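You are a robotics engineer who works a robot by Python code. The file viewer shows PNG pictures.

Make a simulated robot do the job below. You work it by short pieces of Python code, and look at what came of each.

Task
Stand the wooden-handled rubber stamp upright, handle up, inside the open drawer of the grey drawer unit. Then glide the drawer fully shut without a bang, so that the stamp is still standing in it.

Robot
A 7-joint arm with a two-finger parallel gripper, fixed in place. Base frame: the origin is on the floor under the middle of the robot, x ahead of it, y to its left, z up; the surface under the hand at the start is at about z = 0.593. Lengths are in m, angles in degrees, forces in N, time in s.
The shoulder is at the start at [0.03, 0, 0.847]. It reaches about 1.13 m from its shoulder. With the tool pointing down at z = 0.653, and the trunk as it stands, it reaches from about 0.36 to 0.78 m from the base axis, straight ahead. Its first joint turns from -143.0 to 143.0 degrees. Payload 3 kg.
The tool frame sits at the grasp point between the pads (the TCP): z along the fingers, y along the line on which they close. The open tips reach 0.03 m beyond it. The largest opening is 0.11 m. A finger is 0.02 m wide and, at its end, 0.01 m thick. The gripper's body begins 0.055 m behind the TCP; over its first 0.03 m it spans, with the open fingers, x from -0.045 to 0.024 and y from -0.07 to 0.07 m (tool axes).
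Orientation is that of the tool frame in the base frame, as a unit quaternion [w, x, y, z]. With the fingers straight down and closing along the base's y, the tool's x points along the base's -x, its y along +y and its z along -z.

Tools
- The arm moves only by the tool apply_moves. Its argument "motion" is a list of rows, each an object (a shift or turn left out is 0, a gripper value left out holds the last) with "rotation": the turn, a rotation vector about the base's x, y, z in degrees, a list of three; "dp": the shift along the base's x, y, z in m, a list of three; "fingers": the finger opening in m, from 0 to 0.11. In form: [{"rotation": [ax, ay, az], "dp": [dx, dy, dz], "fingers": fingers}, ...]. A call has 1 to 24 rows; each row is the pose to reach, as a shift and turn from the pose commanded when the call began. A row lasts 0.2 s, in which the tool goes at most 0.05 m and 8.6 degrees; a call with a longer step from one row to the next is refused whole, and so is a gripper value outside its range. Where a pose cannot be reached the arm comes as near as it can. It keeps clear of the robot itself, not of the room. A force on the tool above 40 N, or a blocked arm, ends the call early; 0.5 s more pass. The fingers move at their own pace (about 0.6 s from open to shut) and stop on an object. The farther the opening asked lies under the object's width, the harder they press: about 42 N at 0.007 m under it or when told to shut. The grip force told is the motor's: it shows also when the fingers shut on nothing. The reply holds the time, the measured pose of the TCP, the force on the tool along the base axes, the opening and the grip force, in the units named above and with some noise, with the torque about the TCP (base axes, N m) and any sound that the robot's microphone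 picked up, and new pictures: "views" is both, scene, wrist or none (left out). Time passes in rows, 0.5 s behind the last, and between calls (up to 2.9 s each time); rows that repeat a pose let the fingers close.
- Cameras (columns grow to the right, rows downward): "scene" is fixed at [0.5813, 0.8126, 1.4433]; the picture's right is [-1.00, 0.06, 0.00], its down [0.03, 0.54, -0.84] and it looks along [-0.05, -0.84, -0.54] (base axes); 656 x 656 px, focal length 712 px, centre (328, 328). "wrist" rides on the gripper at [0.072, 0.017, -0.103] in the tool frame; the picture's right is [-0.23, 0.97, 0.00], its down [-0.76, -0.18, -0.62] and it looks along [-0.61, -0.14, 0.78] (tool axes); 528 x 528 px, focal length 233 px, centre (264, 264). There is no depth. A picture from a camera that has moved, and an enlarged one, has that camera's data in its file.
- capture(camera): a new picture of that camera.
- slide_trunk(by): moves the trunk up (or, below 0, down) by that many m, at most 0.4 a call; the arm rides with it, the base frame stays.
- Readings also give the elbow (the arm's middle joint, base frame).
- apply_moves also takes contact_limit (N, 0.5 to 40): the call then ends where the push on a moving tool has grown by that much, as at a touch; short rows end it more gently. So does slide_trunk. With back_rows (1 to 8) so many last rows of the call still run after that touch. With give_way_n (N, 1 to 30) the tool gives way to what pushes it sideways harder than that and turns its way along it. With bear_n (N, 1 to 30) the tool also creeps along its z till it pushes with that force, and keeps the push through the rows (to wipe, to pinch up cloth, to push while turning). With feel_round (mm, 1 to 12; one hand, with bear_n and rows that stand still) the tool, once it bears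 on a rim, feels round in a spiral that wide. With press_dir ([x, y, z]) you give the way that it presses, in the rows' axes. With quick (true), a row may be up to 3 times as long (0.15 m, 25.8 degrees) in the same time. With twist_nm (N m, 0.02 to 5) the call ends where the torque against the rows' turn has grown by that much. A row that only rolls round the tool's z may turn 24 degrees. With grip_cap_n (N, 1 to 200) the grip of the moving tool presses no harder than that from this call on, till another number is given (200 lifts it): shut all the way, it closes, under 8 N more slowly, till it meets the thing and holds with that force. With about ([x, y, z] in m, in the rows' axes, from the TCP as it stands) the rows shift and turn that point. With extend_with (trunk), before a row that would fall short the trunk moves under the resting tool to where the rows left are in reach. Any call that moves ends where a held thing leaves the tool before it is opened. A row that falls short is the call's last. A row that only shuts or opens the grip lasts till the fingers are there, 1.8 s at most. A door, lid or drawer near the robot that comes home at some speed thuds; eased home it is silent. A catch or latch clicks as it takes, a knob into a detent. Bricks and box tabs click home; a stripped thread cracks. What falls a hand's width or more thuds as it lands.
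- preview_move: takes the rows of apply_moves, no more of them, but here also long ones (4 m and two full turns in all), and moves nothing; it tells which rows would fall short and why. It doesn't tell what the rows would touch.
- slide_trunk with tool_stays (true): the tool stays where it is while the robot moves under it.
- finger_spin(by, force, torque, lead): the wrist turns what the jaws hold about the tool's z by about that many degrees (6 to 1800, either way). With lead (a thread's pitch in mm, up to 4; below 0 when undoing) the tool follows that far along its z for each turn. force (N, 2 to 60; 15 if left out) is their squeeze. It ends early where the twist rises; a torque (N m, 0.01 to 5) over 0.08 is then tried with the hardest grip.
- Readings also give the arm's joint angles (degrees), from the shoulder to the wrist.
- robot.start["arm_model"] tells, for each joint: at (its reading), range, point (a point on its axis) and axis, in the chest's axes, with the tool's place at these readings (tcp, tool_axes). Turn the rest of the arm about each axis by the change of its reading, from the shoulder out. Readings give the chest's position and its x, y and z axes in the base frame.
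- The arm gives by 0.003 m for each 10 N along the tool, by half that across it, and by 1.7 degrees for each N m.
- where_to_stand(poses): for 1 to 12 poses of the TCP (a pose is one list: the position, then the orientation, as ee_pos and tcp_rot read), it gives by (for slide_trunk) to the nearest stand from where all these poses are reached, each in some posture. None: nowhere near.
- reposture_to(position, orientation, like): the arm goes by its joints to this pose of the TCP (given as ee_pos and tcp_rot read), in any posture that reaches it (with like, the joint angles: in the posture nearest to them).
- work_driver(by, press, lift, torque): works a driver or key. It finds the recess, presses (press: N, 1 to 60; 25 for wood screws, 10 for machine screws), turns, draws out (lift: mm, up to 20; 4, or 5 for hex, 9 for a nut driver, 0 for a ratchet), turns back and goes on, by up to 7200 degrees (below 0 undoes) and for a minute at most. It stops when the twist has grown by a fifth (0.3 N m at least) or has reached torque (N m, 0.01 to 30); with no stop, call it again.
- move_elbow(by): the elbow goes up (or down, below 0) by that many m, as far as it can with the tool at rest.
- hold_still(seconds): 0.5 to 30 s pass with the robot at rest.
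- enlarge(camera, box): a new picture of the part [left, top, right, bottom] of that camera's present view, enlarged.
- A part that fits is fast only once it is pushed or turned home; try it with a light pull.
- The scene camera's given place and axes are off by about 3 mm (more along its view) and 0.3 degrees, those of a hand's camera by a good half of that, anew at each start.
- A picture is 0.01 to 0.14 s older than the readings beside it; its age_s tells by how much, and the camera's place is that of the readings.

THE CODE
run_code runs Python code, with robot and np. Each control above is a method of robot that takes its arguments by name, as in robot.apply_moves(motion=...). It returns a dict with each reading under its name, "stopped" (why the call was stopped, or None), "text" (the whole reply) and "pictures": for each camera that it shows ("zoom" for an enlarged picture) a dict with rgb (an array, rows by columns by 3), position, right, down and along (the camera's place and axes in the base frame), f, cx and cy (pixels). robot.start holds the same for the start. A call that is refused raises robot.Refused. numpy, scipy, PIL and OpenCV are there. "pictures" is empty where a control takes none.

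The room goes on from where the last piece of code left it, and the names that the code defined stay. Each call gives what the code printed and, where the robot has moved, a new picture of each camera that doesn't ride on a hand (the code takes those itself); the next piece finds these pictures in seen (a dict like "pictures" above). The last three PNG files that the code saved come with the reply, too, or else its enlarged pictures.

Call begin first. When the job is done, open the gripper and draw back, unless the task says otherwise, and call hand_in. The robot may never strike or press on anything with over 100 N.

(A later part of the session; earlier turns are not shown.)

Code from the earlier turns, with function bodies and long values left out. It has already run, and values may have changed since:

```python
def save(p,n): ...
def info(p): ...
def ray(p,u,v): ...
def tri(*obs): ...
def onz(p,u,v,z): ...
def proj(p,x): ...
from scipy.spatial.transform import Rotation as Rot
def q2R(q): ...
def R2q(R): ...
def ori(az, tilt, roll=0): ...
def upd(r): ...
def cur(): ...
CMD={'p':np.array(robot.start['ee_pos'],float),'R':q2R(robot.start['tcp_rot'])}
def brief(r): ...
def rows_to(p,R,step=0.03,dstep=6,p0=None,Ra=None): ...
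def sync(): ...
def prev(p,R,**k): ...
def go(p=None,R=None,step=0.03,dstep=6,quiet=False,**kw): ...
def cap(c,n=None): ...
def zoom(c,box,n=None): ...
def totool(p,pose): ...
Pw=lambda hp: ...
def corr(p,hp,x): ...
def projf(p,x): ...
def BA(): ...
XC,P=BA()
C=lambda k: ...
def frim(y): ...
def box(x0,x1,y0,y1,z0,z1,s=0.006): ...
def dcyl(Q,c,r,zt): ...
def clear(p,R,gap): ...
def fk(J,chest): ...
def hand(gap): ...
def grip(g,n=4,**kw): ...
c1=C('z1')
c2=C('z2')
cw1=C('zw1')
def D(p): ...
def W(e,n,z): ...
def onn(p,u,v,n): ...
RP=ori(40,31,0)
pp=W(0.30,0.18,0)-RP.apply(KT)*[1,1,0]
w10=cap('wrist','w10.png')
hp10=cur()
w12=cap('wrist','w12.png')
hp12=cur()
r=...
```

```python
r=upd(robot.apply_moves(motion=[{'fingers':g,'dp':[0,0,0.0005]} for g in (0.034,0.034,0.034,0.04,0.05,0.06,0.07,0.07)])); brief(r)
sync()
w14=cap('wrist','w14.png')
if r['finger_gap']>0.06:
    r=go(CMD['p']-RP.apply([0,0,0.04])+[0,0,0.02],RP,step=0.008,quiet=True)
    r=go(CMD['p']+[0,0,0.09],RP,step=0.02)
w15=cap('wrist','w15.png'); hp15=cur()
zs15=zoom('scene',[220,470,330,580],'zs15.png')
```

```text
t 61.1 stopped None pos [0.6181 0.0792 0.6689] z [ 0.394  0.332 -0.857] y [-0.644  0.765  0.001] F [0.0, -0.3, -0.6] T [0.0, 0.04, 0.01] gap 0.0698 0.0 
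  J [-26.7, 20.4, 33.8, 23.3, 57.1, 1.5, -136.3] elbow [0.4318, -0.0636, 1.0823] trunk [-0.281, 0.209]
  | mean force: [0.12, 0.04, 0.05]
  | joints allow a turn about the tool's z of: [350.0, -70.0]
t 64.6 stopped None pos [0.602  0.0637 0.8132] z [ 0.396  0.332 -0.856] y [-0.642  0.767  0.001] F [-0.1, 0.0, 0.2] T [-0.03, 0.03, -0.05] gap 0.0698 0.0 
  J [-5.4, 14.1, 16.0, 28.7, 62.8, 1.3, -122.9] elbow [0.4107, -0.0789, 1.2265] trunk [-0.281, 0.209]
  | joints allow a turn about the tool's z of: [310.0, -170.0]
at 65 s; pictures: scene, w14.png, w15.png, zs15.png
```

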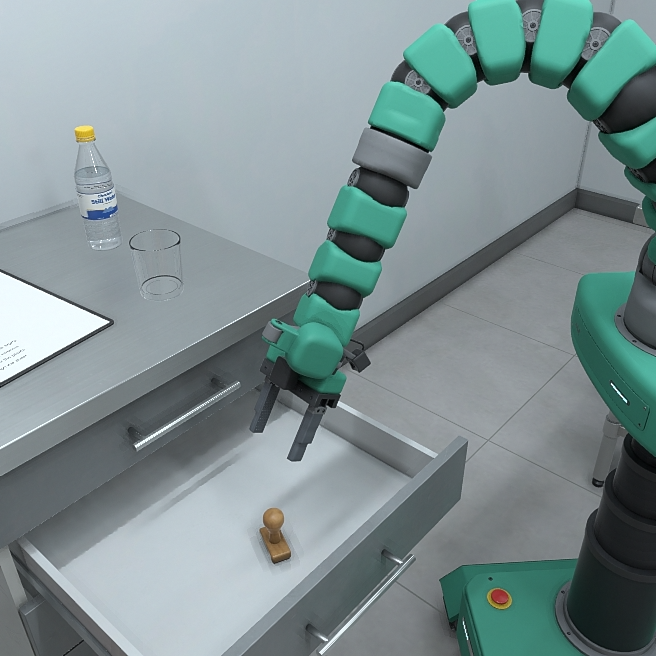

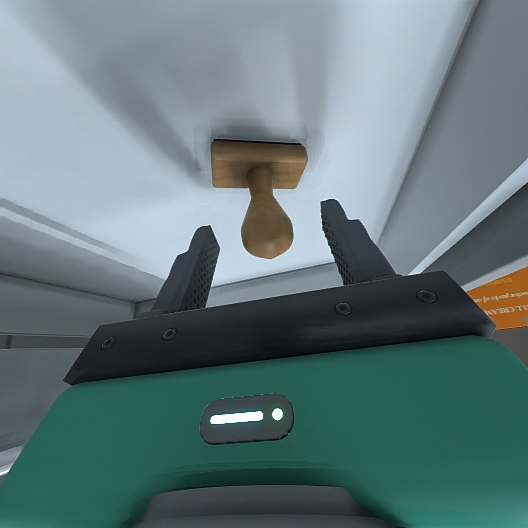

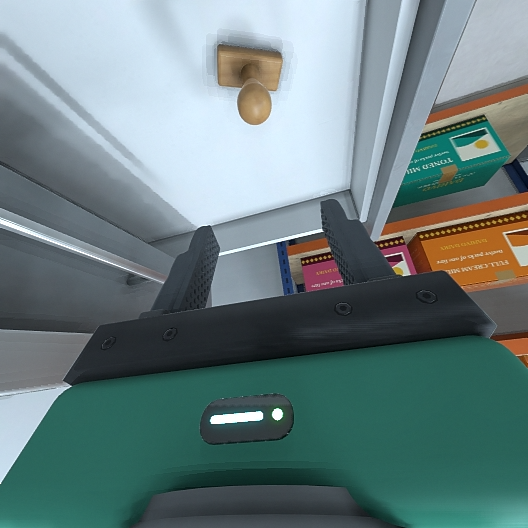

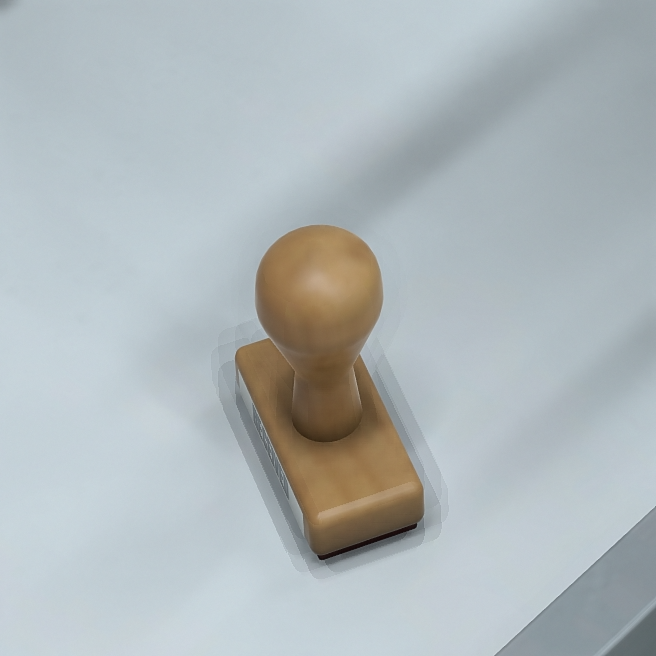

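```python
AZ=44.8
E=np.array([np.cos(np.radians(AZ)),np.sin(np.radians(AZ)),0]); N=np.array([-E[1],E[0],0])
for roll in (-90,90):
  for t in (30,45,55,65,75,85):
    R=ori(AZ-90,t,roll)
    poses=[list(map(float,W(0.30,n,0.635)-R.apply([0,0,0.015])))+R2q(R) for n in (0.42,0.355,0.25,0.12,0.005)]
    print(roll,t,robot.where_to_stand(poses=poses)['text'],[robot.where_to_stand(poses=[q])['text'][4:] for q in poses])
c10=corr(w10,hp10,XC); c15=corr(w15,hp15,XC)
x=tri((c10,467,77),(c15,485,115)); print('box corner',x,D(x[0]))
x=tri((c10,385,191),(c15,403,237)); print('box corner',x,D(x[0]))
```

```text
-90 30 by: 0.0 ['0.0', '0.0', '0.0', '0.0', '0.0']
-90 45 by: 0.0 ['0.0', '0.0', '0.0', '0.0', '0.0']
-90 55 by: 0.0 ['0.0', '0.0', '0.0', '0.0', '0.0']
-90 65 by: 0.0 ['0.0', '0.0', '0.0', '0.0', '0.0']
-90 75 by: 0.0 ['0.0', '0.0', '0.0', '0.0', '0.0']
-90 85 by: 0.0 ['0.0', '0.0', '0.0', '0.0', '0.0']
90 30 by: 0.0 ['0.0', '0.0', '0.0', '0.0', '0.0']
90 45 by: 0.0 ['0.0', '0.0', '0.0', '0.0', '0.0']
90 55 by: 0.0 ['0.0', '0.0', '0.0', '0.0', '0.0']
90 65 by: 0.0 ['0.0', '0.0', '0.0', '0.0', '0.0']
90 75 by: 0.0 ['0.0', '0.0', '0.0', '0.0', '0.0']
90 85 by: 0.0 ['0.0', '0.0', '0.0', '0.0', '0.0']
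box corner (array([0.6038, 1.1385, 0.099 ]), [0.0003, 0.0003]) [1.0278 0.9442 0.099 ]
box corner (array([0.9011, 0.8269, 0.5306]), [0.0046, 0.0046]) [1.0192 0.5136 0.5306]
at 65 s; pictures: scene
```

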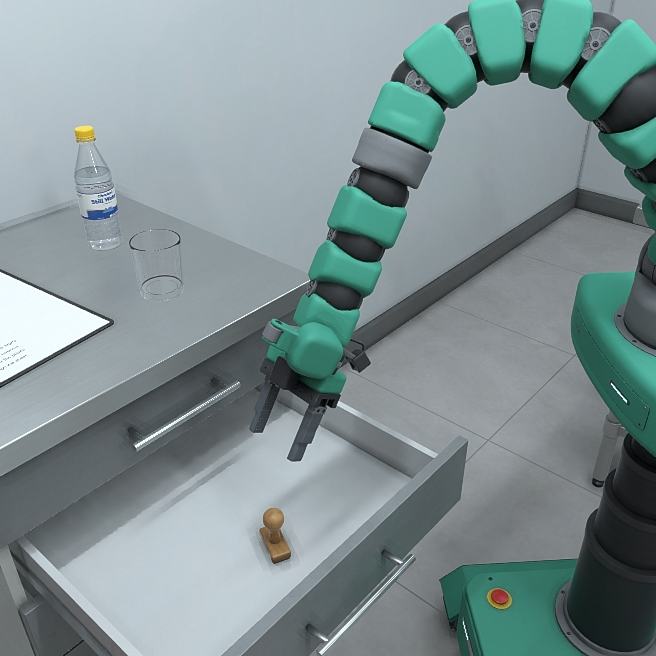

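```python
def prevpath(wps,ns):
    rows=[];p0,Ra=CMD['p'],CMD['R']
    for (p,R),n in zip(wps,ns):
        rv=(R*Ra.inv()).as_rotvec()
        for i in range(1,n+1):
            pi=p0+(np.array(p)-p0)*i/n; Ri=Rot.from_rotvec(rv*i/n)*Ra
            rows.append({'dp':list(map(float,pi-CMD['p'])),'rotation':list(map(float,(Ri*CMD['R'].inv()).as_rotvec(degrees=True)))})
        p0,Ra=np.array(p),R
    return robot.preview_move(motion=rows)['text']
for roll in (-90,90):
  for t in (55,65,75):
    RH=ori(AZ-90,t,roll)
    wps=[(W(0.28,0.36,0.85),ori(10,30,roll*0.4)),(W(0.29,0.43,0.78),RH),(W(0.29,0.43,0.68),RH),(W(0.29,0.37,0.64),RH),(W(0.29,0.02,0.64),RH)]
    print(roll,t,prevpath(wps,[5,7,2,2,8]))
```

```text
-90 55 every row is in reach
-90 65 every row is in reach
-90 75 every row is in reach
90 55 every row is in reach
90 65 every row is in reach
90 75 would fall short: row 7, 8 (row 7: joint 4 at its end (1 is at the shoulder); short by 0.008 m and 8.0 degrees; another posture of the arm reaches the last pose; with extend_with the robot looks for a place from which the rows are in reach)
at 65 s; pictures: scene
```

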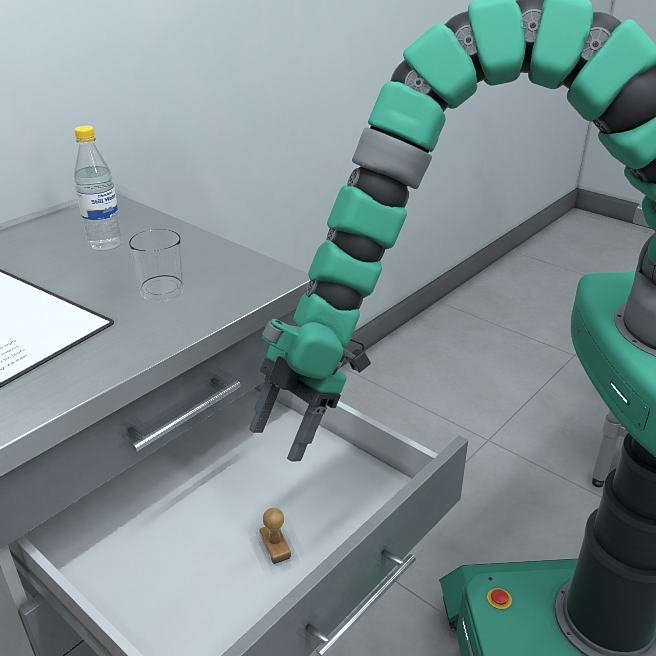

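```python
RH=ori(AZ-90,65,-90)
r=go(W(0.28,0.36,0.85),ori(10,30,-36),step=0.025,dstep=5)
w16=cap('wrist'); hp16=cur()
if not r['stopped']:
    r=go(W(0.29,0.43,0.78),RH,step=0.025,dstep=5)
w17=cap('wrist','w17.png'); hp17=cur()
```

```text
t 66.7 stopped None pos [0.4838 0.1931 0.8482] z [ 0.493  0.085 -0.866] y [-0.641  0.709 -0.295] F [0.0, 0.4, 0.6] T [-0.02, 0.0, 0.0] gap 0.0698 0.1 
  J [-28.9, 9.0, 27.6, 35.6, 45.8, -16.6, -107.4] elbow [0.3523, 0.017, 1.2322] trunk [-0.281, 0.209]
  | joints allow a turn about the tool's z of: [290.0, -250.0]
t 70.1 stopped None pos [0.4407 0.2517 0.7803] z [ 0.641 -0.638 -0.427] y [-0.301  0.303 -0.904] F [0.4, -0.6, 0.1] T [-0.02, 0.01, 0.0] gap 0.0698 0.0 
  J [-84.5, 19.8, 29.3, 24.6, 76.4, -29.2, -105.0] elbow [0.2712, 0.3328, 1.1112] trunk [-0.281, 0.209]
  | joints allow a turn about the tool's z of: [280.0, -70.0]
at 70 s; pictures: scene, w17.png
```

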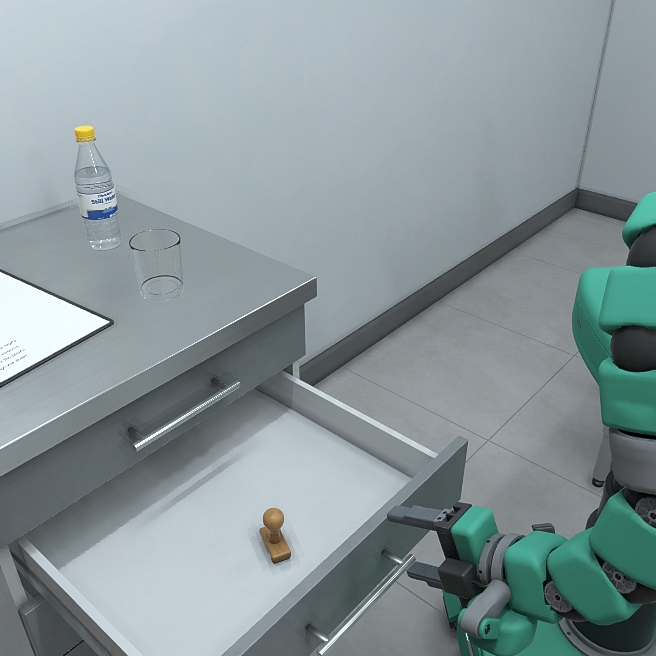

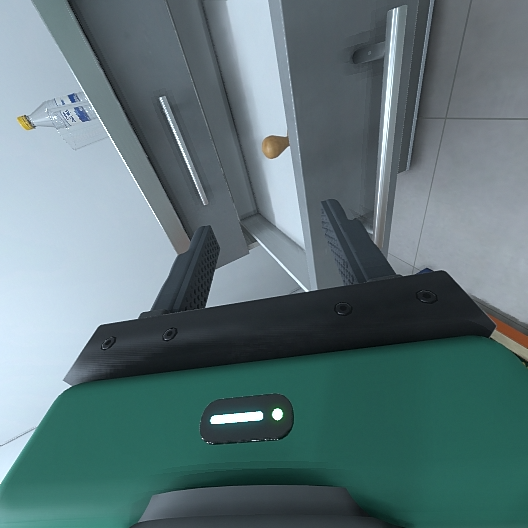

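```python
zs17=zoom('scene',[290,516,430,656],'zs17.png')
r=go(W(0.29,0.44,0.675),RH,step=0.02)
w18=cap('wrist','w18.png'); hp18=cur()
```

```text
t 71.8 stopped None pos [0.4355 0.2597 0.6741] z [ 0.64  -0.644 -0.419] y [-0.293  0.299 -0.908] F [-0.6, -0.5, -0.4] T [0.04, 0.02, 0.01] gap 0.0698 0.0 
  J [-92.3, 27.4, 26.6, 20.2, 89.6, -23.6, -105.2] elbow [0.2303, 0.3904, 1.0054] trunk [-0.291, 0.199]
  | joints allow a turn about the tool's z of: [280.0, -70.0]
at 72 s; pictures: scene, zs17.png, w18.png
```

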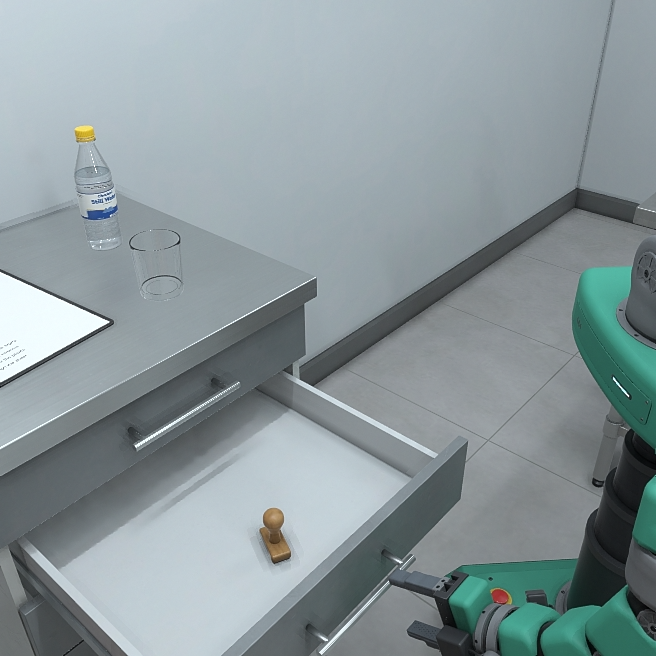

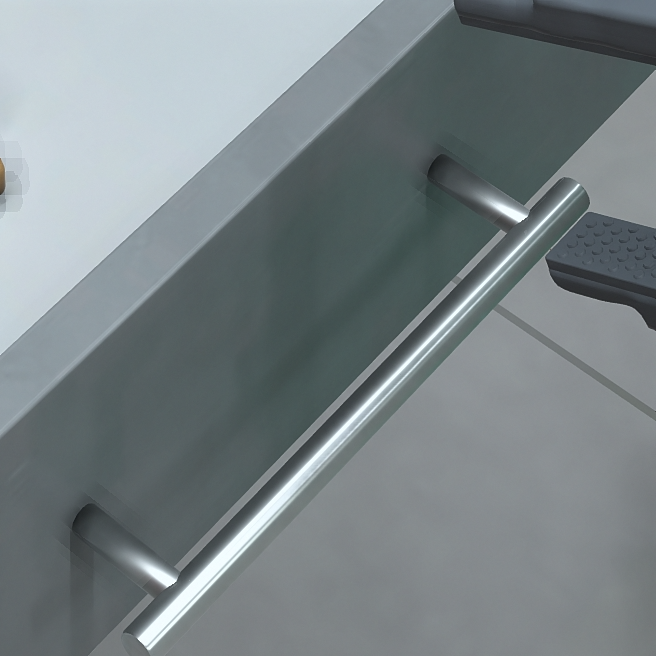

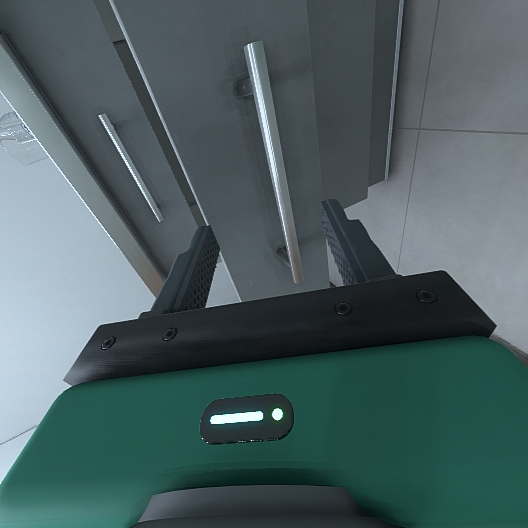

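```python
c17=corr(w17,hp17,XC); c18=corr(w18,hp18,XC); cz=corr(zs17,None,XC)
h1=tri((c17,397,9),(c18,254,44),(cz,574,190)); h2=tri((c18,298,282),(cz,137,645),(cw1,300,459))
print(h1,D(h1[0]),h2,D(h2[0]),np.degrees(np.arctan2(*(h2[0]-h1[0])[1::-1])))
print('wrist only',D(tri((c17,397,9),(c18,254,44))[0]))
u1=tri((c17,163,97),(c18,102,115),(c2,524,62)); u2=tri((c17,206,205),(c18,161,221),(c2,297,203),(corr(w10,hp10,XC),160,160))
print(u1,D(u1[0]),u2,D(u2[0]),np.degrees(np.arctan2(*(u2[0]-u1[0])[1::-1])))
pb_=tri((c17,360,53),(c18,243,87),(cz,441,168)); print('post base',pb_,D(pb_[0]))
print('dia',19/233*np.dot(h1[0]-c18['position'],c18['along']))
for z in (0.589,): print('floor edge',D(onz(c1,464,497,z)),D(onz(c1,120,303,z)))
print('front edge',[D(onz(c,u,v,0.689)) for c,u,v in((c1,586,416),(cz,0,436),(cz,450,12))])
```

```text
(array([0.427 , 0.1397, 0.625 ]), [0.0015, 0.001, 0.0008]) [0.1986 0.36   0.625 ] (array([0.5659, 0.2816, 0.6262]), [0.0018, 0.0011, 0.0022]) [0.3971 0.3629 0.6262] 45.61211110786932
wrist only [0.1982 0.3555 0.6221]
(array([ 0.6715, -0.1048,  0.7606]), [0.0016, 0.0017, 0.0002]) [0.1998 0.0143 0.7606] (array([0.8132, 0.0357, 0.7626]), [0.0021, 0.0015, 0.0022, 0.0017]) [0.3993 0.0141 0.7626] 44.75636243441047
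post base (array([0.4654, 0.1272, 0.6239]), [0.0017, 0.001, 0.001]) [0.217  0.3241 0.6239]
dia 0.011593485955324681
floor edge [0.0394 0.2477 0.589 ] [ 0.0435 -0.1309  0.589 ]
front edge [array([0.0016, 0.322 , 0.689 ]), array([0.407 , 0.3236, 0.689 ]), array([0.2152, 0.3235, 0.689 ])]
at 72 s; pictures: none, as the robot has not moved
```

```python
HB=W(0.295,0.360,0.6245)
AZD=45.1; ND=np.array([-np.sin(np.radians(AZD)),np.cos(np.radians(AZD)),0]); ED=np.array([ND[1],-ND[0],0])
RH=ori(AZD-90,65,-90)
PH=HB-RH.apply([0,0,0.015])
grip(0.038)
r=go(PH-RH.apply([0,0,0.04]),RH,step=0.01,contact_limit=5)
w19=cap('wrist'); hp19=cur(); c19=corr(w19,hp19,XC)
err=CMD['p']-cur()[0]; print(err)
if not r['stopped']:
    r=go(PH+0.7*err,RH,step=0.005,contact_limit=3)
p,R=cur(); print('bar in tool',R.inv().apply(HB-p))
w20=cap('wrist','w20.png'); hp20=cur(); c20=corr(w20,hp20,XC)
print([projf(c20,W(e,0.36,0.6245)).round(0) for e in (0.2,0.25,0.295)])
zs20=zoom('scene',[310,536,430,656],'zs20.png')
```

```text
t 76.4 stopped None pos [0.4596 0.2424 0.6487] z [ 0.642 -0.641 -0.421] y [-0.298  0.297 -0.907] F [-0.7, -0.7, -0.9] T [-0.02, -0.06, -0.04] gap 0.038 0.1 
  J [-92.1, 29.6, 26.9, 19.0, 89.9, -21.8, -106.4] elbow [0.2411, 0.3842, 0.9772] trunk [-0.291, 0.199]
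  | joints allow a turn about the tool's z of: [290.0, -70.0]
[ 0.00054649  0.00039809 -0.000956  ]
t 78.7 stopped None pos [0.4855 0.2171 0.629 ] z [ 0.642 -0.641 -0.421] y [-0.298  0.297 -0.907] F [-1.2, 0.0, 0.7] T [0.01, -0.01, 0.0] gap 0.038 0.0 
  J [-90.1, 31.1, 27.2, 18.3, 88.5, -20.4, -106.4] elbow [0.2552, 0.3683, 0.9536] trunk [-0.291, 0.199]
  | joints allow a turn about the tool's z of: [290.0, -70.0]
bar in tool [-0.00031527 -0.00169953  0.01436582]
[array([205.,  13.]), array([245., 162.]), array([265., 240.])]
at 79 s; pictures: scene, w20.png, zs20.png
```

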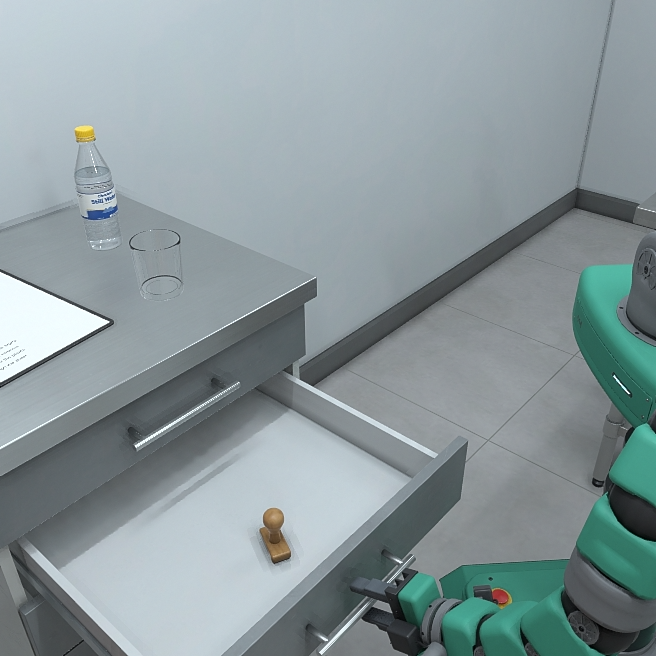

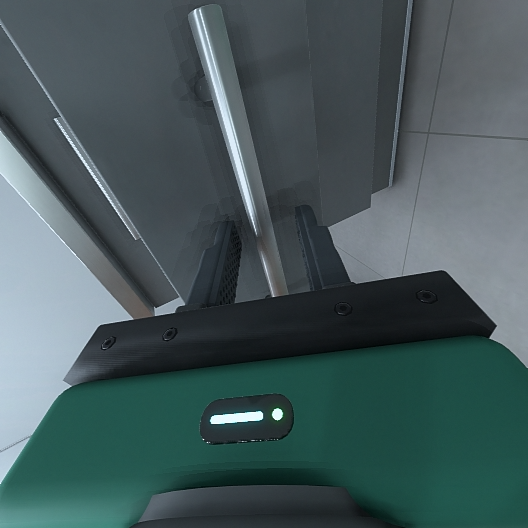

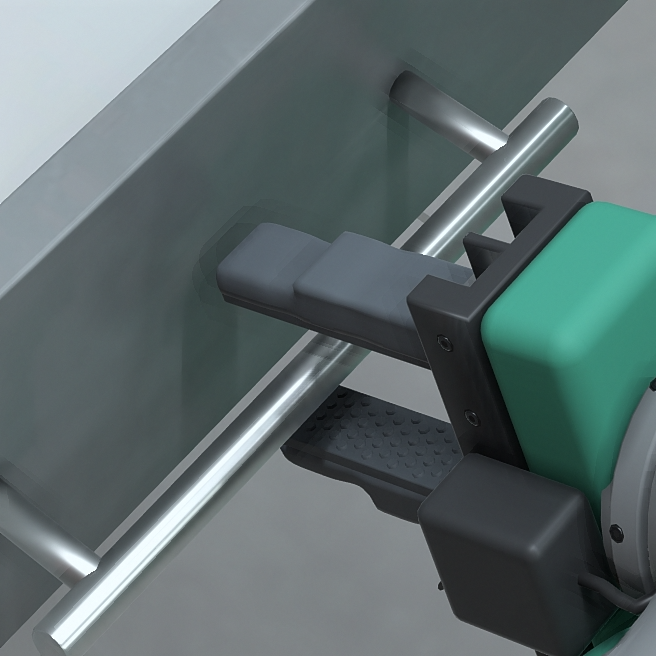

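```python
r=go(CMD['p']+RH.apply([0,-0.0012,0]),RH,quiet=True)
r=grip(0.0,n=7,grip_cap_n=20); brief(r)
def mf(r):
    for l in r['text'].split('\n'):
        if l.startswith('mean force'): F=np.array(eval(l.split(':')[1])); return np.array([F@ED,F@ND,F[2]]).round(1)
print(mf(r))
P_START=cur()[0].copy()
print(prev(CMD['p']-ND*0.355,RH))
def glide(d,vmax=0.005,lim=15,**kw):
    n=min(23,int(np.ceil(d/vmax))+3)
    w=np.minimum(np.minimum(np.arange(1,n+1),np.arange(n,0,-1))/4,1); s=np.cumsum(w)/w.sum()*d
    rows=[{'dp':list(map(float,-ND*a))} for a in s]
    r=upd(robot.apply_moves(motion=rows,contact_limit=lim,**kw))
    if r['stopped']: sync()
    else: CMD['p']=CMD['p']-ND*d
    brief(r); F=np.array(r['force']); q=cur()[0]-P_START
    print('travel',round(-q@ND,4),'side',round(q@ED,4),'dz',round(q[2],4),'F(e,n,z)',np.array([F@ED,F@ND,F[2]]).round(1))
    return r
if 0.007<r['finger_gap']<0.015: r=glide(0.04,vmax=0.004)
```

```text
t 82.3 stopped None pos [0.4876 0.2175 0.631 ] z [ 0.642 -0.64  -0.423] y [-0.299  0.299 -0.906] F [-2.0, -0.3, -0.4] T [0.16, -0.15, -0.12] gap 0.0117 17.7 
  J [-89.9, 30.9, 27.2, 18.4, 88.1, -20.4, -106.2] elbow [0.259, 0.3681, 0.9589] trunk [-0.291, 0.199]
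  | mean force: [-0.84, 0.04, -0.08]
  | joints allow a turn about the tool's z of: [290.0, -70.0]
[-0.6  0.6 -0.1]
every row is in reach
t 85.4 stopped None pos [0.5146 0.188  0.6294] z [ 0.642 -0.64  -0.423] y [-0.299  0.299 -0.906] F [-4.7, 2.6, 0.3] T [0.18, -0.13, -0.11] gap 0.0117 18.2 
  J [-86.5, 30.9, 28.3, 18.5, 82.3, -19.9, -105.4] elbow [0.2867, 0.3461, 0.9601] trunk [-0.291, 0.199]
  | joints allow a turn about the tool's z of: [290.0, -70.0]
travel 0.0399 side -0.0018 dz -0.0016 F(e,n,z) [-1.5  5.2  0.3]
at 85 s; pictures: scene
```

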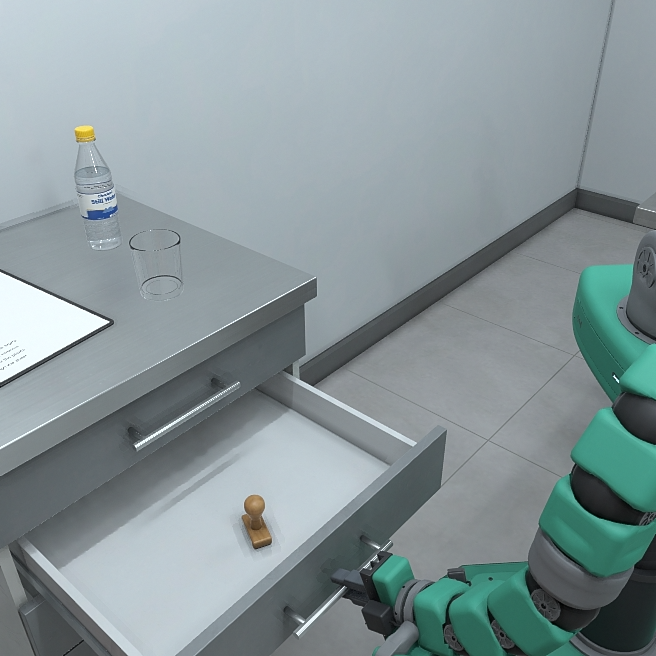

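```python
r=glide(0.08,lim=10)
F=np.array(r['force'])
if not r['stopped'] and abs(F@ED)<8 and abs(F[2])<8: r=glide(0.08,lim=10)
zs21=zoom('scene',[90,360,290,560],'zs21.png')
```

```text
t 87.8 stopped stopped in row 9: the force on the tool changed by as much as was asked; the commanded pose now lies on the row's line, as far along as the tool got pos [0.5366 0.1648 0.6296] z [ 0.642 -0.64  -0.423] y [-0.299  0.299 -0.906] F [3.2, -0.1, -0.5] T [-0.11, 0.12, 0.04] gap 0.0117 17.9 
  J [-82.0, 30.8, 28.0, 18.7, 77.8, -19.7, -104.2] elbow [0.3106, 0.327, 0.9586] trunk [-0.3, 0.19]
  | joints allow a turn about the tool's z of: [290.0, -70.0]
  | stopped in row 9: the force on the tool changed by as much as was asked; the commanded pose now lies on the row's line, as far along as the tool got
travel 0.0719 side -0.0027 dz -0.0014 F(e,n,z) [ 2.2 -2.3 -0.5]
at 88 s; pictures: scene, zs21.png
```

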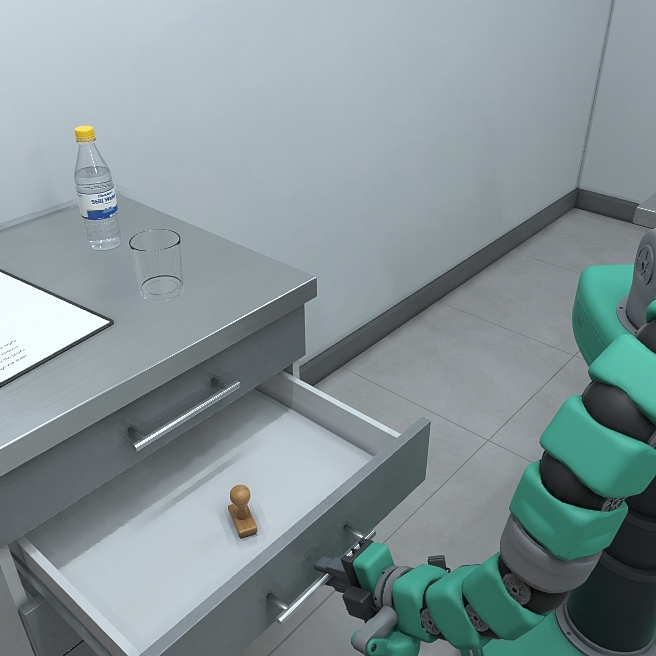

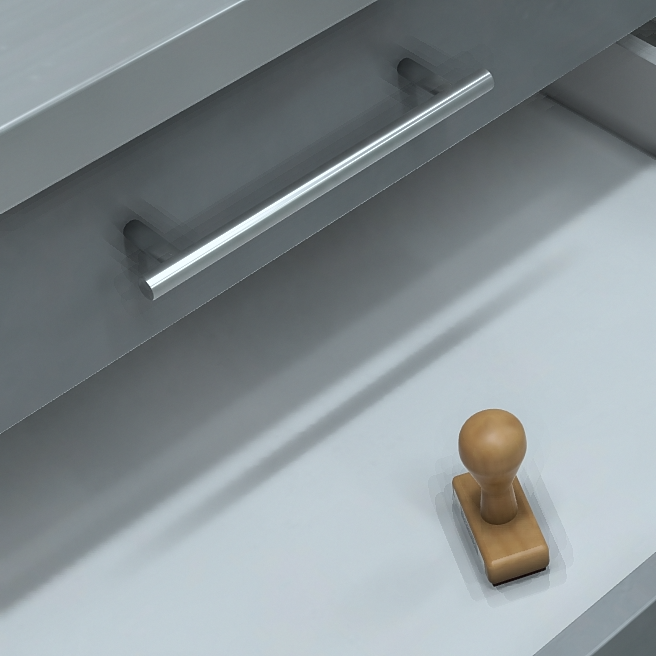

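```python
r=upd(robot.hold_still(seconds=0.6)); print(mf(r))
print(prev(CMD['p']-ND*0.28,RH))
r=glide(0.06,vmax=0.004,lim=16)
F=np.array(r['force'])
if not r['stopped'] and abs(F@ED)<8 and abs(F[2])<8: r=glide(0.05,vmax=0.004,lim=16)
zs22=zoom('scene',[90,360,290,560],'zs22.png')
w22=cap('wrist','w22.png'); hp22=cur()
```

```text
[ 1.1 -2.9  0.4]
every row is in reach
t 92.2 stopped None pos [0.5763 0.126  0.6297] z [ 0.64  -0.637 -0.43 ] y [-0.304  0.304 -0.903] F [-4.6, 1.4, -0.3] T [0.02, 0.04, -0.09] gap 0.0117 17.9 
  J [-76.2, 31.0, 28.5, 18.3, 71.7, -18.8, -104.7] elbow [0.3459, 0.2933, 0.9599] trunk [-0.294, 0.196]
  | joints allow a turn about the tool's z of: [290.0, -70.0]
travel 0.1274 side -0.0022 dz -0.0013 F(e,n,z) [-2.3  4.2 -0.3]
t 95.8 stopped None pos [0.6117 0.0917 0.6291] z [ 0.64  -0.637 -0.43 ] y [-0.304  0.304 -0.903] F [-5.3, 1.6, 1.6] T [0.06, 0.1, 0.06] gap 0.0117 18.0 
  J [-73.0, 31.8, 29.3, 17.3, 69.0, -17.5, -106.8] elbow [0.3671, 0.2676, 0.9523] trunk [-0.294, 0.196]
  | joints allow a turn about the tool's z of: [290.0, -70.0]
travel 0.1767 side -0.0015 dz -0.0019 F(e,n,z) [-2.6  4.9  1.6]
at 96 s; pictures: scene, zs22.png, w22.png
```

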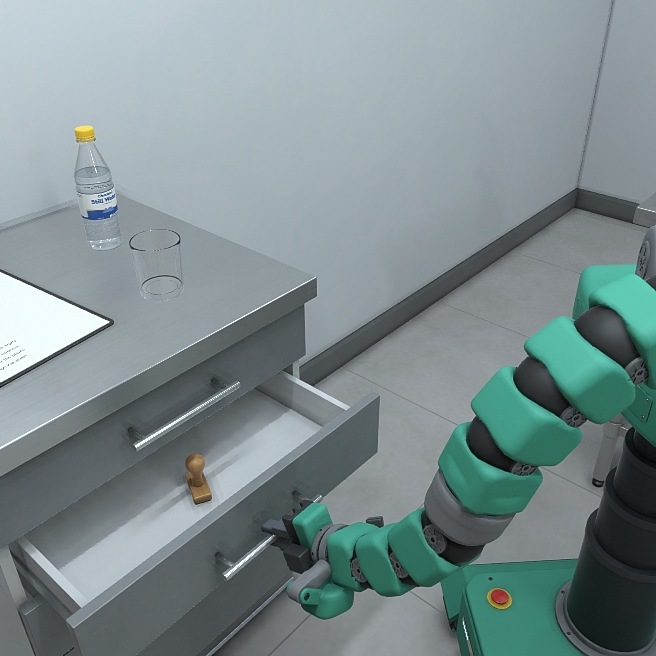

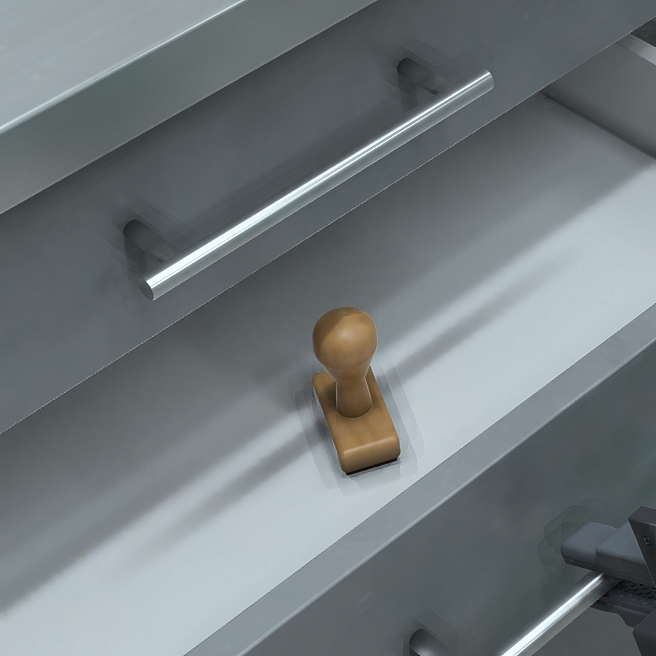

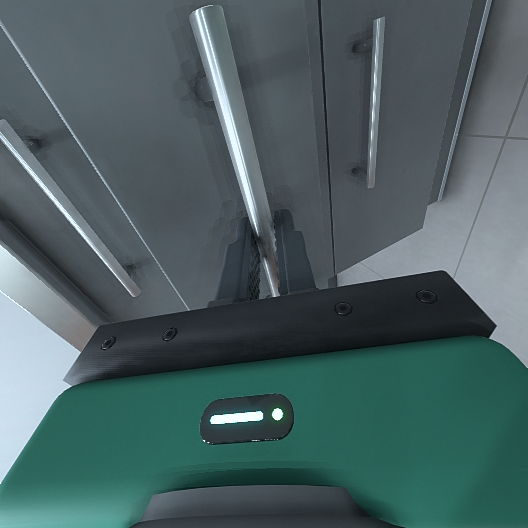

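```python
r=glide(0.05,vmax=0.004,lim=16)
zs23=zoom('scene',[90,360,290,560],'zs23.png')
F=np.array(r['force'])
if not r['stopped'] and abs(F@ED)<8 and abs(F[2])<8: r=glide(0.035,vmax=0.004,lim=16)
zs24=zoom('scene',[90,360,290,560],'zs24.png')
```

```text
t 99.3 stopped None pos [0.6478 0.0547 0.6298] z [ 0.642 -0.637 -0.427] y [-0.302  0.302 -0.904] F [-4.4, 2.4, -0.6] T [0.08, -0.07, -0.02] gap 0.0117 18.6 
  J [-67.3, 32.4, 28.5, 16.2, 66.8, -16.4, -108.4] elbow [0.393, 0.2357, 0.9468] trunk [-0.294, 0.196]
  | joints allow a turn about the tool's z of: [290.0, -70.0]
travel 0.2284 side -0.0022 dz -0.0012 F(e,n,z) [-1.4  4.8 -0.6]
t 102.0 stopped None pos [0.6722 0.0307 0.6295] z [ 0.642 -0.635 -0.43 ] y [-0.304  0.303 -0.903] F [-5.1, 1.3, 0.0] T [0.11, -0.03, -0.1] gap 0.0117 18.2 
  J [-64.1, 33.1, 28.1, 15.2, 66.8, -15.3, -110.5] elbow [0.4072, 0.2177, 0.9422] trunk [-0.294, 0.196]
  | joints allow a turn about the tool's z of: [290.0, -70.0]
travel 0.2626 side -0.002 dz -0.0015 F(e,n,z) [-2.7  4.5  0. ]
at 102 s; pictures: scene, zs23.png, zs24.png
```

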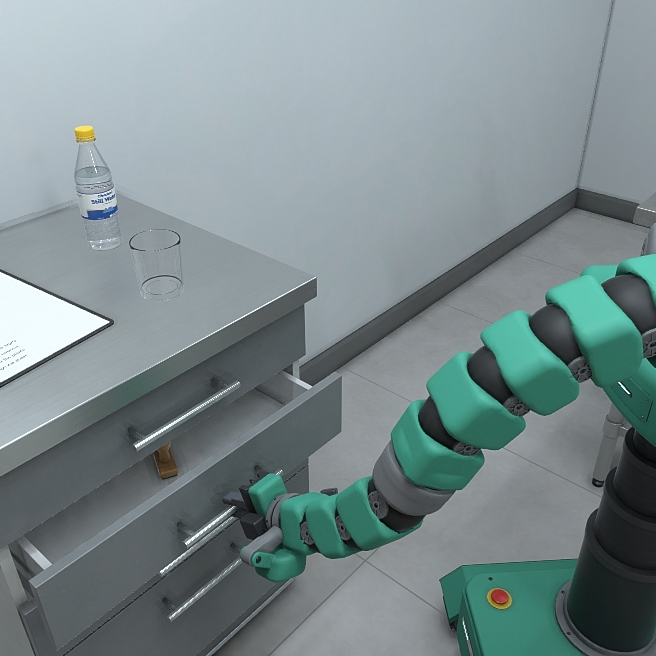

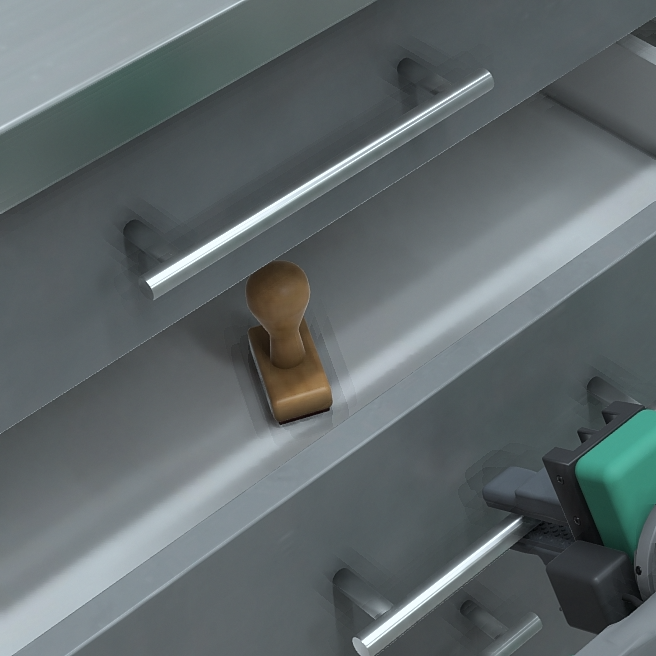

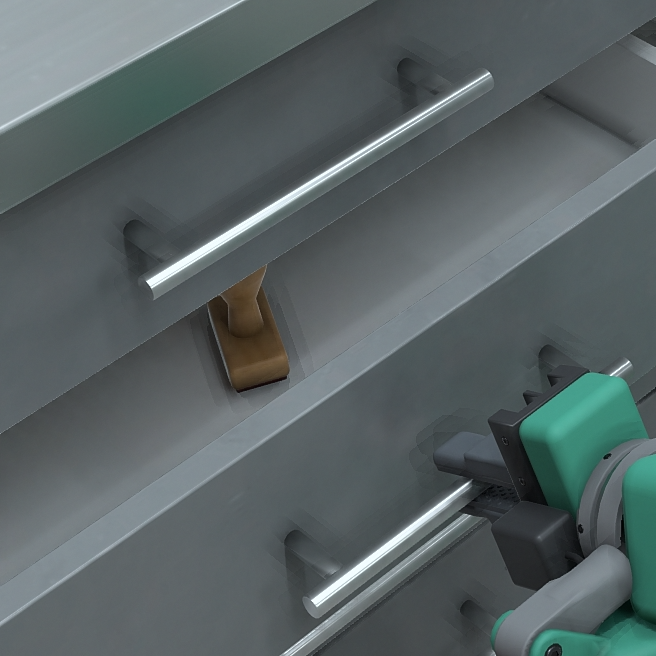

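```python
r=glide(0.035,vmax=0.003,lim=16)
zs25=zoom('scene',[90,380,240,530],'zs25.png')
F=np.array(r['force'])
if not r['stopped'] and abs(F@ED)<8 and abs(F[2])<8: r=glide(0.03,vmax=0.002,lim=16)
zs26=zoom('scene',[60,330,360,630],'zs26.png')
```

```text
t 105.3 stopped None pos [0.6969 0.0059 0.6291] z [ 0.638 -0.639 -0.429] y [-0.304  0.302 -0.903] F [-2.4, 1.3, -1.1] T [0.16, -0.06, 0.05] gap 0.0117 18.2 
  J [-57.0, 33.9, 25.0, 14.3, 67.4, -14.7, -111.3] elbow [0.4271, 0.1969, 0.9384] trunk [-0.294, 0.196]
  | joints allow a turn about the tool's z of: [290.0, -70.0]
travel 0.2976 side -0.0021 dz -0.0019 F(e,n,z) [-0.8  2.6 -1.1]
t 109.2 stopped None pos [ 0.7182 -0.0146  0.6283] z [ 0.639 -0.639 -0.428] y [-0.302  0.304 -0.904] F [-3.4, 2.0, 0.4] T [-0.09, 0.1, -0.04] gap 0.0117 17.7 
  J [-53.5, 34.4, 24.1, 13.3, 68.0, -13.9, -113.6] elbow [0.4431, 0.1802, 0.9326] trunk [-0.304, 0.186]
  | joints allow a turn about the tool's z of: [290.0, -60.0]
travel 0.3272 side -0.0016 dz -0.0027 F(e,n,z) [-1.   3.8  0.4]
at 109 s; pictures: scene, zs25.png, zs26.png
```

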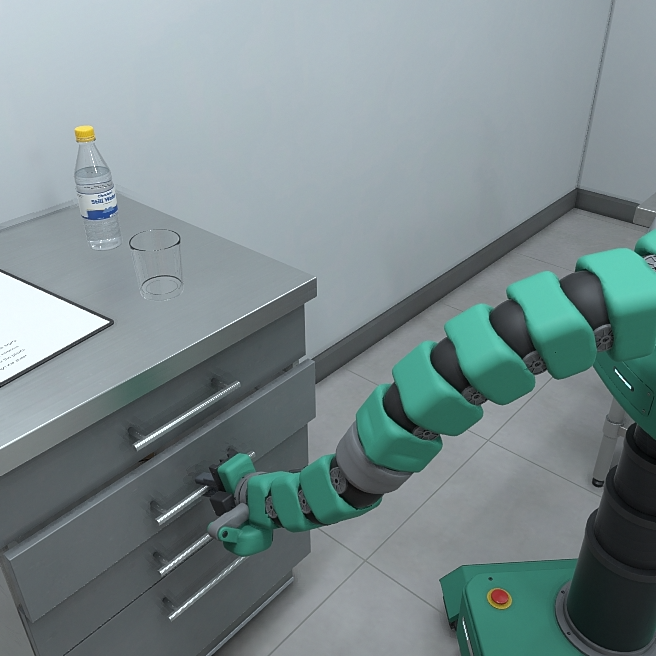

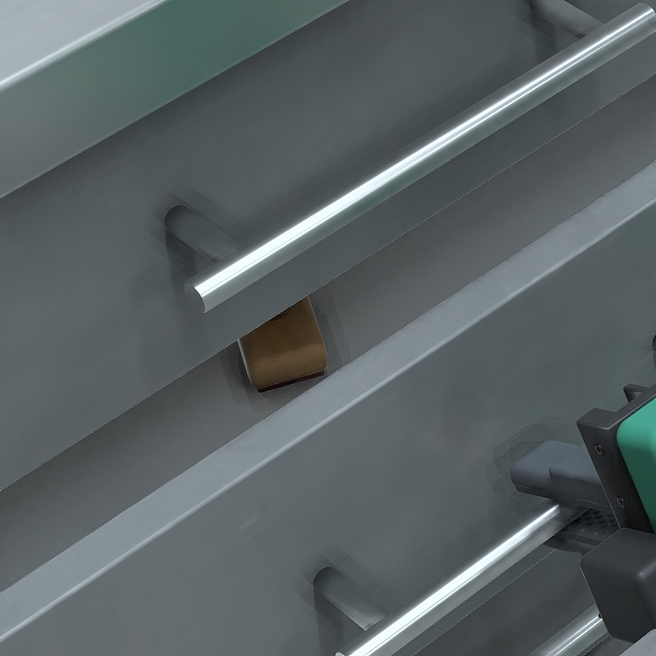

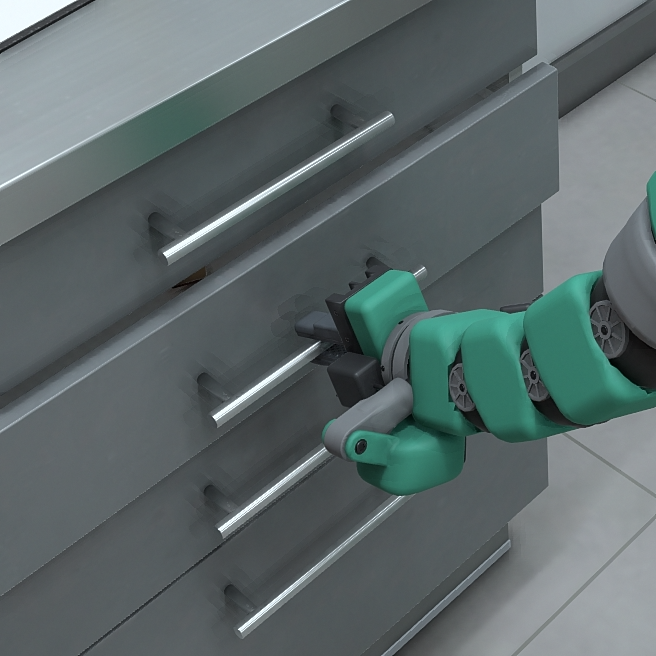

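```python
def creep(n,ds=0.001,lim=9):
    rows=[{'dp':list(map(float,-ND*ds*(i+1)))} for i in range(n)]
    r=upd(robot.apply_moves(motion=rows,contact_limit=lim))
    if r['stopped']: sync()
    else: CMD['p']=CMD['p']-ND*ds*n
    brief(r); q=cur()[0]-P_START
    h=upd(robot.hold_still(seconds=0.6))
    print('travel',round(-q@ND,4),'side',round(q@ED,4),'dz',round(q[2],4),'F(e,n,z)',mf(h), [l for l in h['text'].split('\n') if 'sound' in l or 'hear' in l])
    return r
r=creep(24)
zs27=zoom('scene',[240,290,360,410],'zs27.png')
zs28=zoom('scene',[0,500,156,656],'zs28.png')
w28=cap('wrist','w28.png'); hp28=cur()
```

```text
t 114.6 stopped stopped in row 24: the force on the tool changed by as much as was asked; the commanded pose now lies on the row's line, as far along as the tool got pos [ 0.7338 -0.0301  0.6291] z [ 0.64  -0.638 -0.428] y [-0.303  0.303 -0.904] F [-2.1, 1.6, 0.3] T [-0.09, 0.04, -0.02] gap 0.0117 18.0 
  J [-50.1, 34.8, 22.9, 12.5, 68.9, -13.5, -115.5] elbow [0.4541, 0.1674, 0.9275] trunk [-0.304, 0.186]
  | joints allow a turn about the tool's z of: [290.0, -60.0]
  | heard: click
  | stopped in row 24: the force on the tool changed by as much as was asked; the commanded pose now lies on the row's line, as far along as the tool got
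travel 0.3492 side -0.0016 dz -0.0019 F(e,n,z) [-1.7  1.3  0.1] []
at 115 s; pictures: scene, zs27.png, zs28.png, w28.png
```

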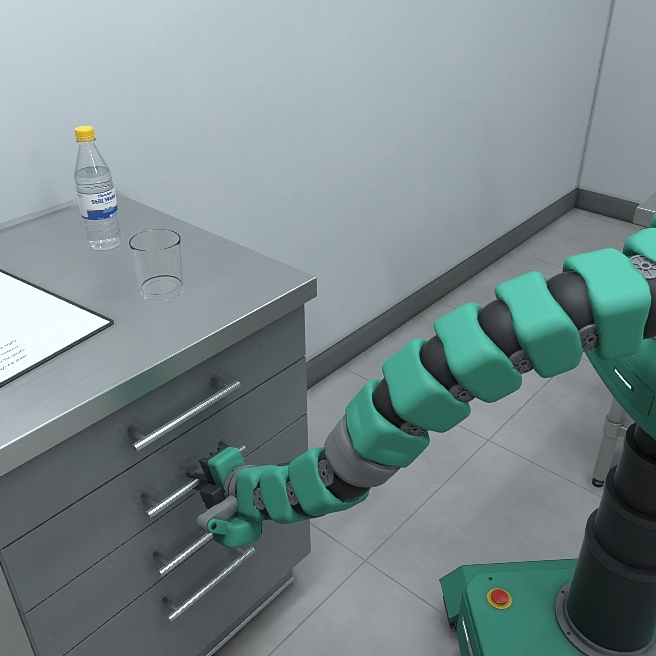

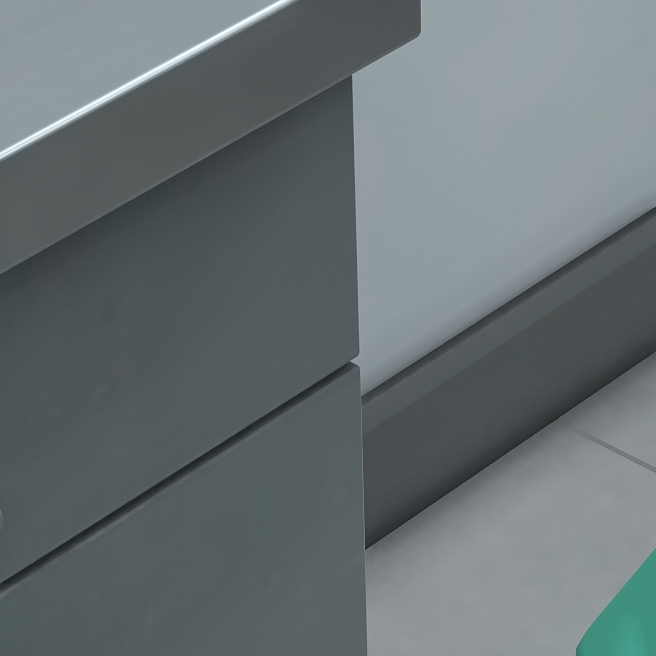

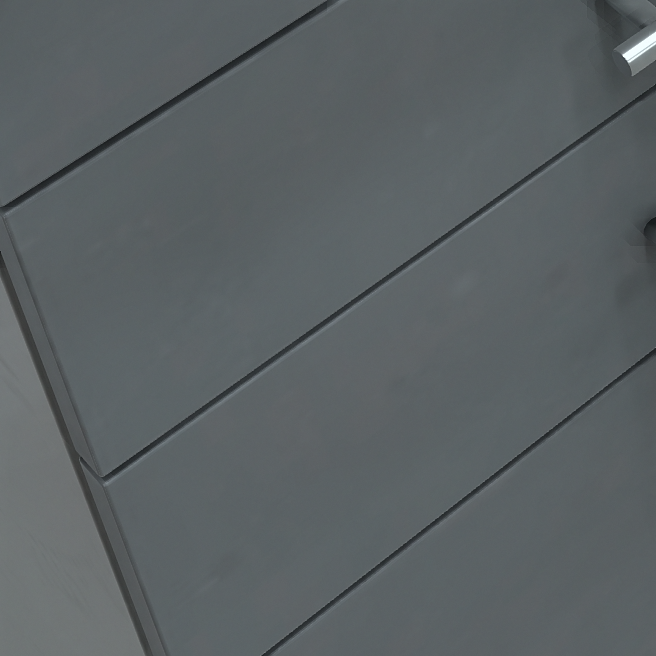

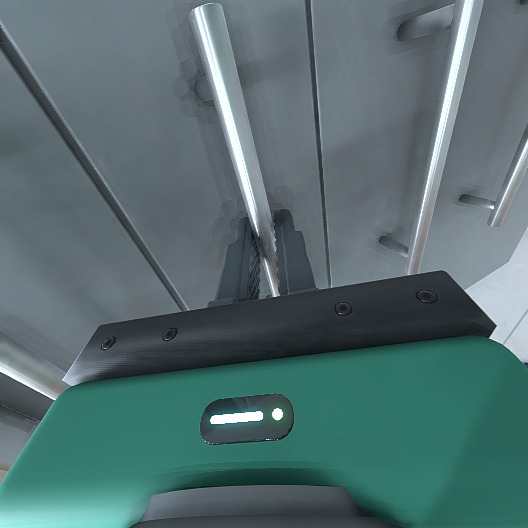

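```python
r=creep(4,ds=0.0005,lim=7)
sync()
r=upd(robot.apply_moves(motion=[{'fingers':g} for g in (0.017,0.017,0.017,0.024,0.032,0.032,0.032)])); brief(r)
if r['finger_gap']>0.028:
    r=go(CMD['p']-RH.apply([0,0,0.05]),RH,step=0.005,contact_limit=6)
    if not r['stopped']:
        t=prev(CMD['p']+ND*0.14+[0,0,0.08],RH); print(t)
        if 'every' in t: r=go(CMD['p']+ND*0.14+[0,0,0.08],RH,step=0.02)
        r=grip(0.11); brief(r)
zs29=zoom('scene',[0,320,336,656],'zs29.png')
zs30=zoom('scene',[50,110,210,310],'zs30.png')
w29=cap('wrist','w29.png')
```

```text
t 116.2 stopped None pos [ 0.7338 -0.0301  0.6291] z [ 0.64  -0.637 -0.43 ] y [-0.304  0.304 -0.903] F [-4.6, 5.1, -0.5] T [-0.13, 0.25, 0.08] gap 0.0117 18.6 
  J [-50.1, 34.8, 22.9, 12.5, 68.8, -13.5, -115.5] elbow [0.4506, 0.1646, 0.9239] trunk [-0.304, 0.186]
  | joints allow a turn about the tool's z of: [290.0, -60.0]
travel 0.3492 side -0.0016 dz -0.0019 F(e,n,z) [-0.9  6.3  0.2] []
t 119.8 stopped None pos [ 0.7333 -0.0302  0.6293] z [ 0.64  -0.638 -0.428] y [-0.303  0.302 -0.904] F [-0.3, -0.3, 0.5] T [0.0, -0.02, 0.0] gap 0.0317 0.0 
  J [-50.1, 34.8, 22.9, 12.6, 68.6, -13.6, -115.3] elbow [0.4506, 0.1646, 0.9239] trunk [-0.304, 0.186]
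  | mean force: [-0.14, 0.08, 0.38]
  | joints allow a turn about the tool's z of: [290.0, -60.0]
t 122.3 stopped None pos [ 7.034e-01 -1.000e-04  6.500e-01] z [ 0.645 -0.641 -0.417] y [-0.297  0.292 -0.909] F [0.2, -0.2, 0.3] T [-0.03, -0.01, 0.01] gap 0.0317 0.0 
  J [-55.2, 32.4, 25.5, 15.2, 62.4, -15.6, -110.9] elbow [0.4358, 0.1852, 0.9571] trunk [-0.304, 0.186]
  | joints allow a turn about the tool's z of: [300.0, -60.0]
every row is in reach
t 124.5 stopped None pos [0.6056 0.0976 0.7336] z [ 0.646 -0.64  -0.416] y [-0.296  0.293 -0.909] F [1.6, 0.0, 0.5] T [0.01, 0.0, -0.01] gap 0.0317 0.1 
  J [-55.3, 24.1, 23.0, 23.8, 59.7, -24.1, -103.7] elbow [0.403, 0.2259, 1.0633] trunk [-0.304, 0.186]
  | joints allow a turn about the tool's z of: [280.0, -70.0]
t 126.1 stopped None pos [0.6051 0.0977 0.7334] z [ 0.645 -0.641 -0.417] y [-0.297  0.292 -0.909] F [-0.5, -1.4, -0.5] T [0.01, 0.02, 0.0] gap 0.11 0.1 
  J [-55.4, 24.2, 23.0, 23.8, 59.9, -24.1, -103.7] elbow [0.4044, 0.2302, 1.0665] trunk [-0.304, 0.186]
  | mean force: [0.15, -0.11, -0.01]
  | joints allow a turn about the tool's z of: [280.0, -70.0]
at 126 s; pictures: scene, zs29.png, zs30.png, w29.png
```

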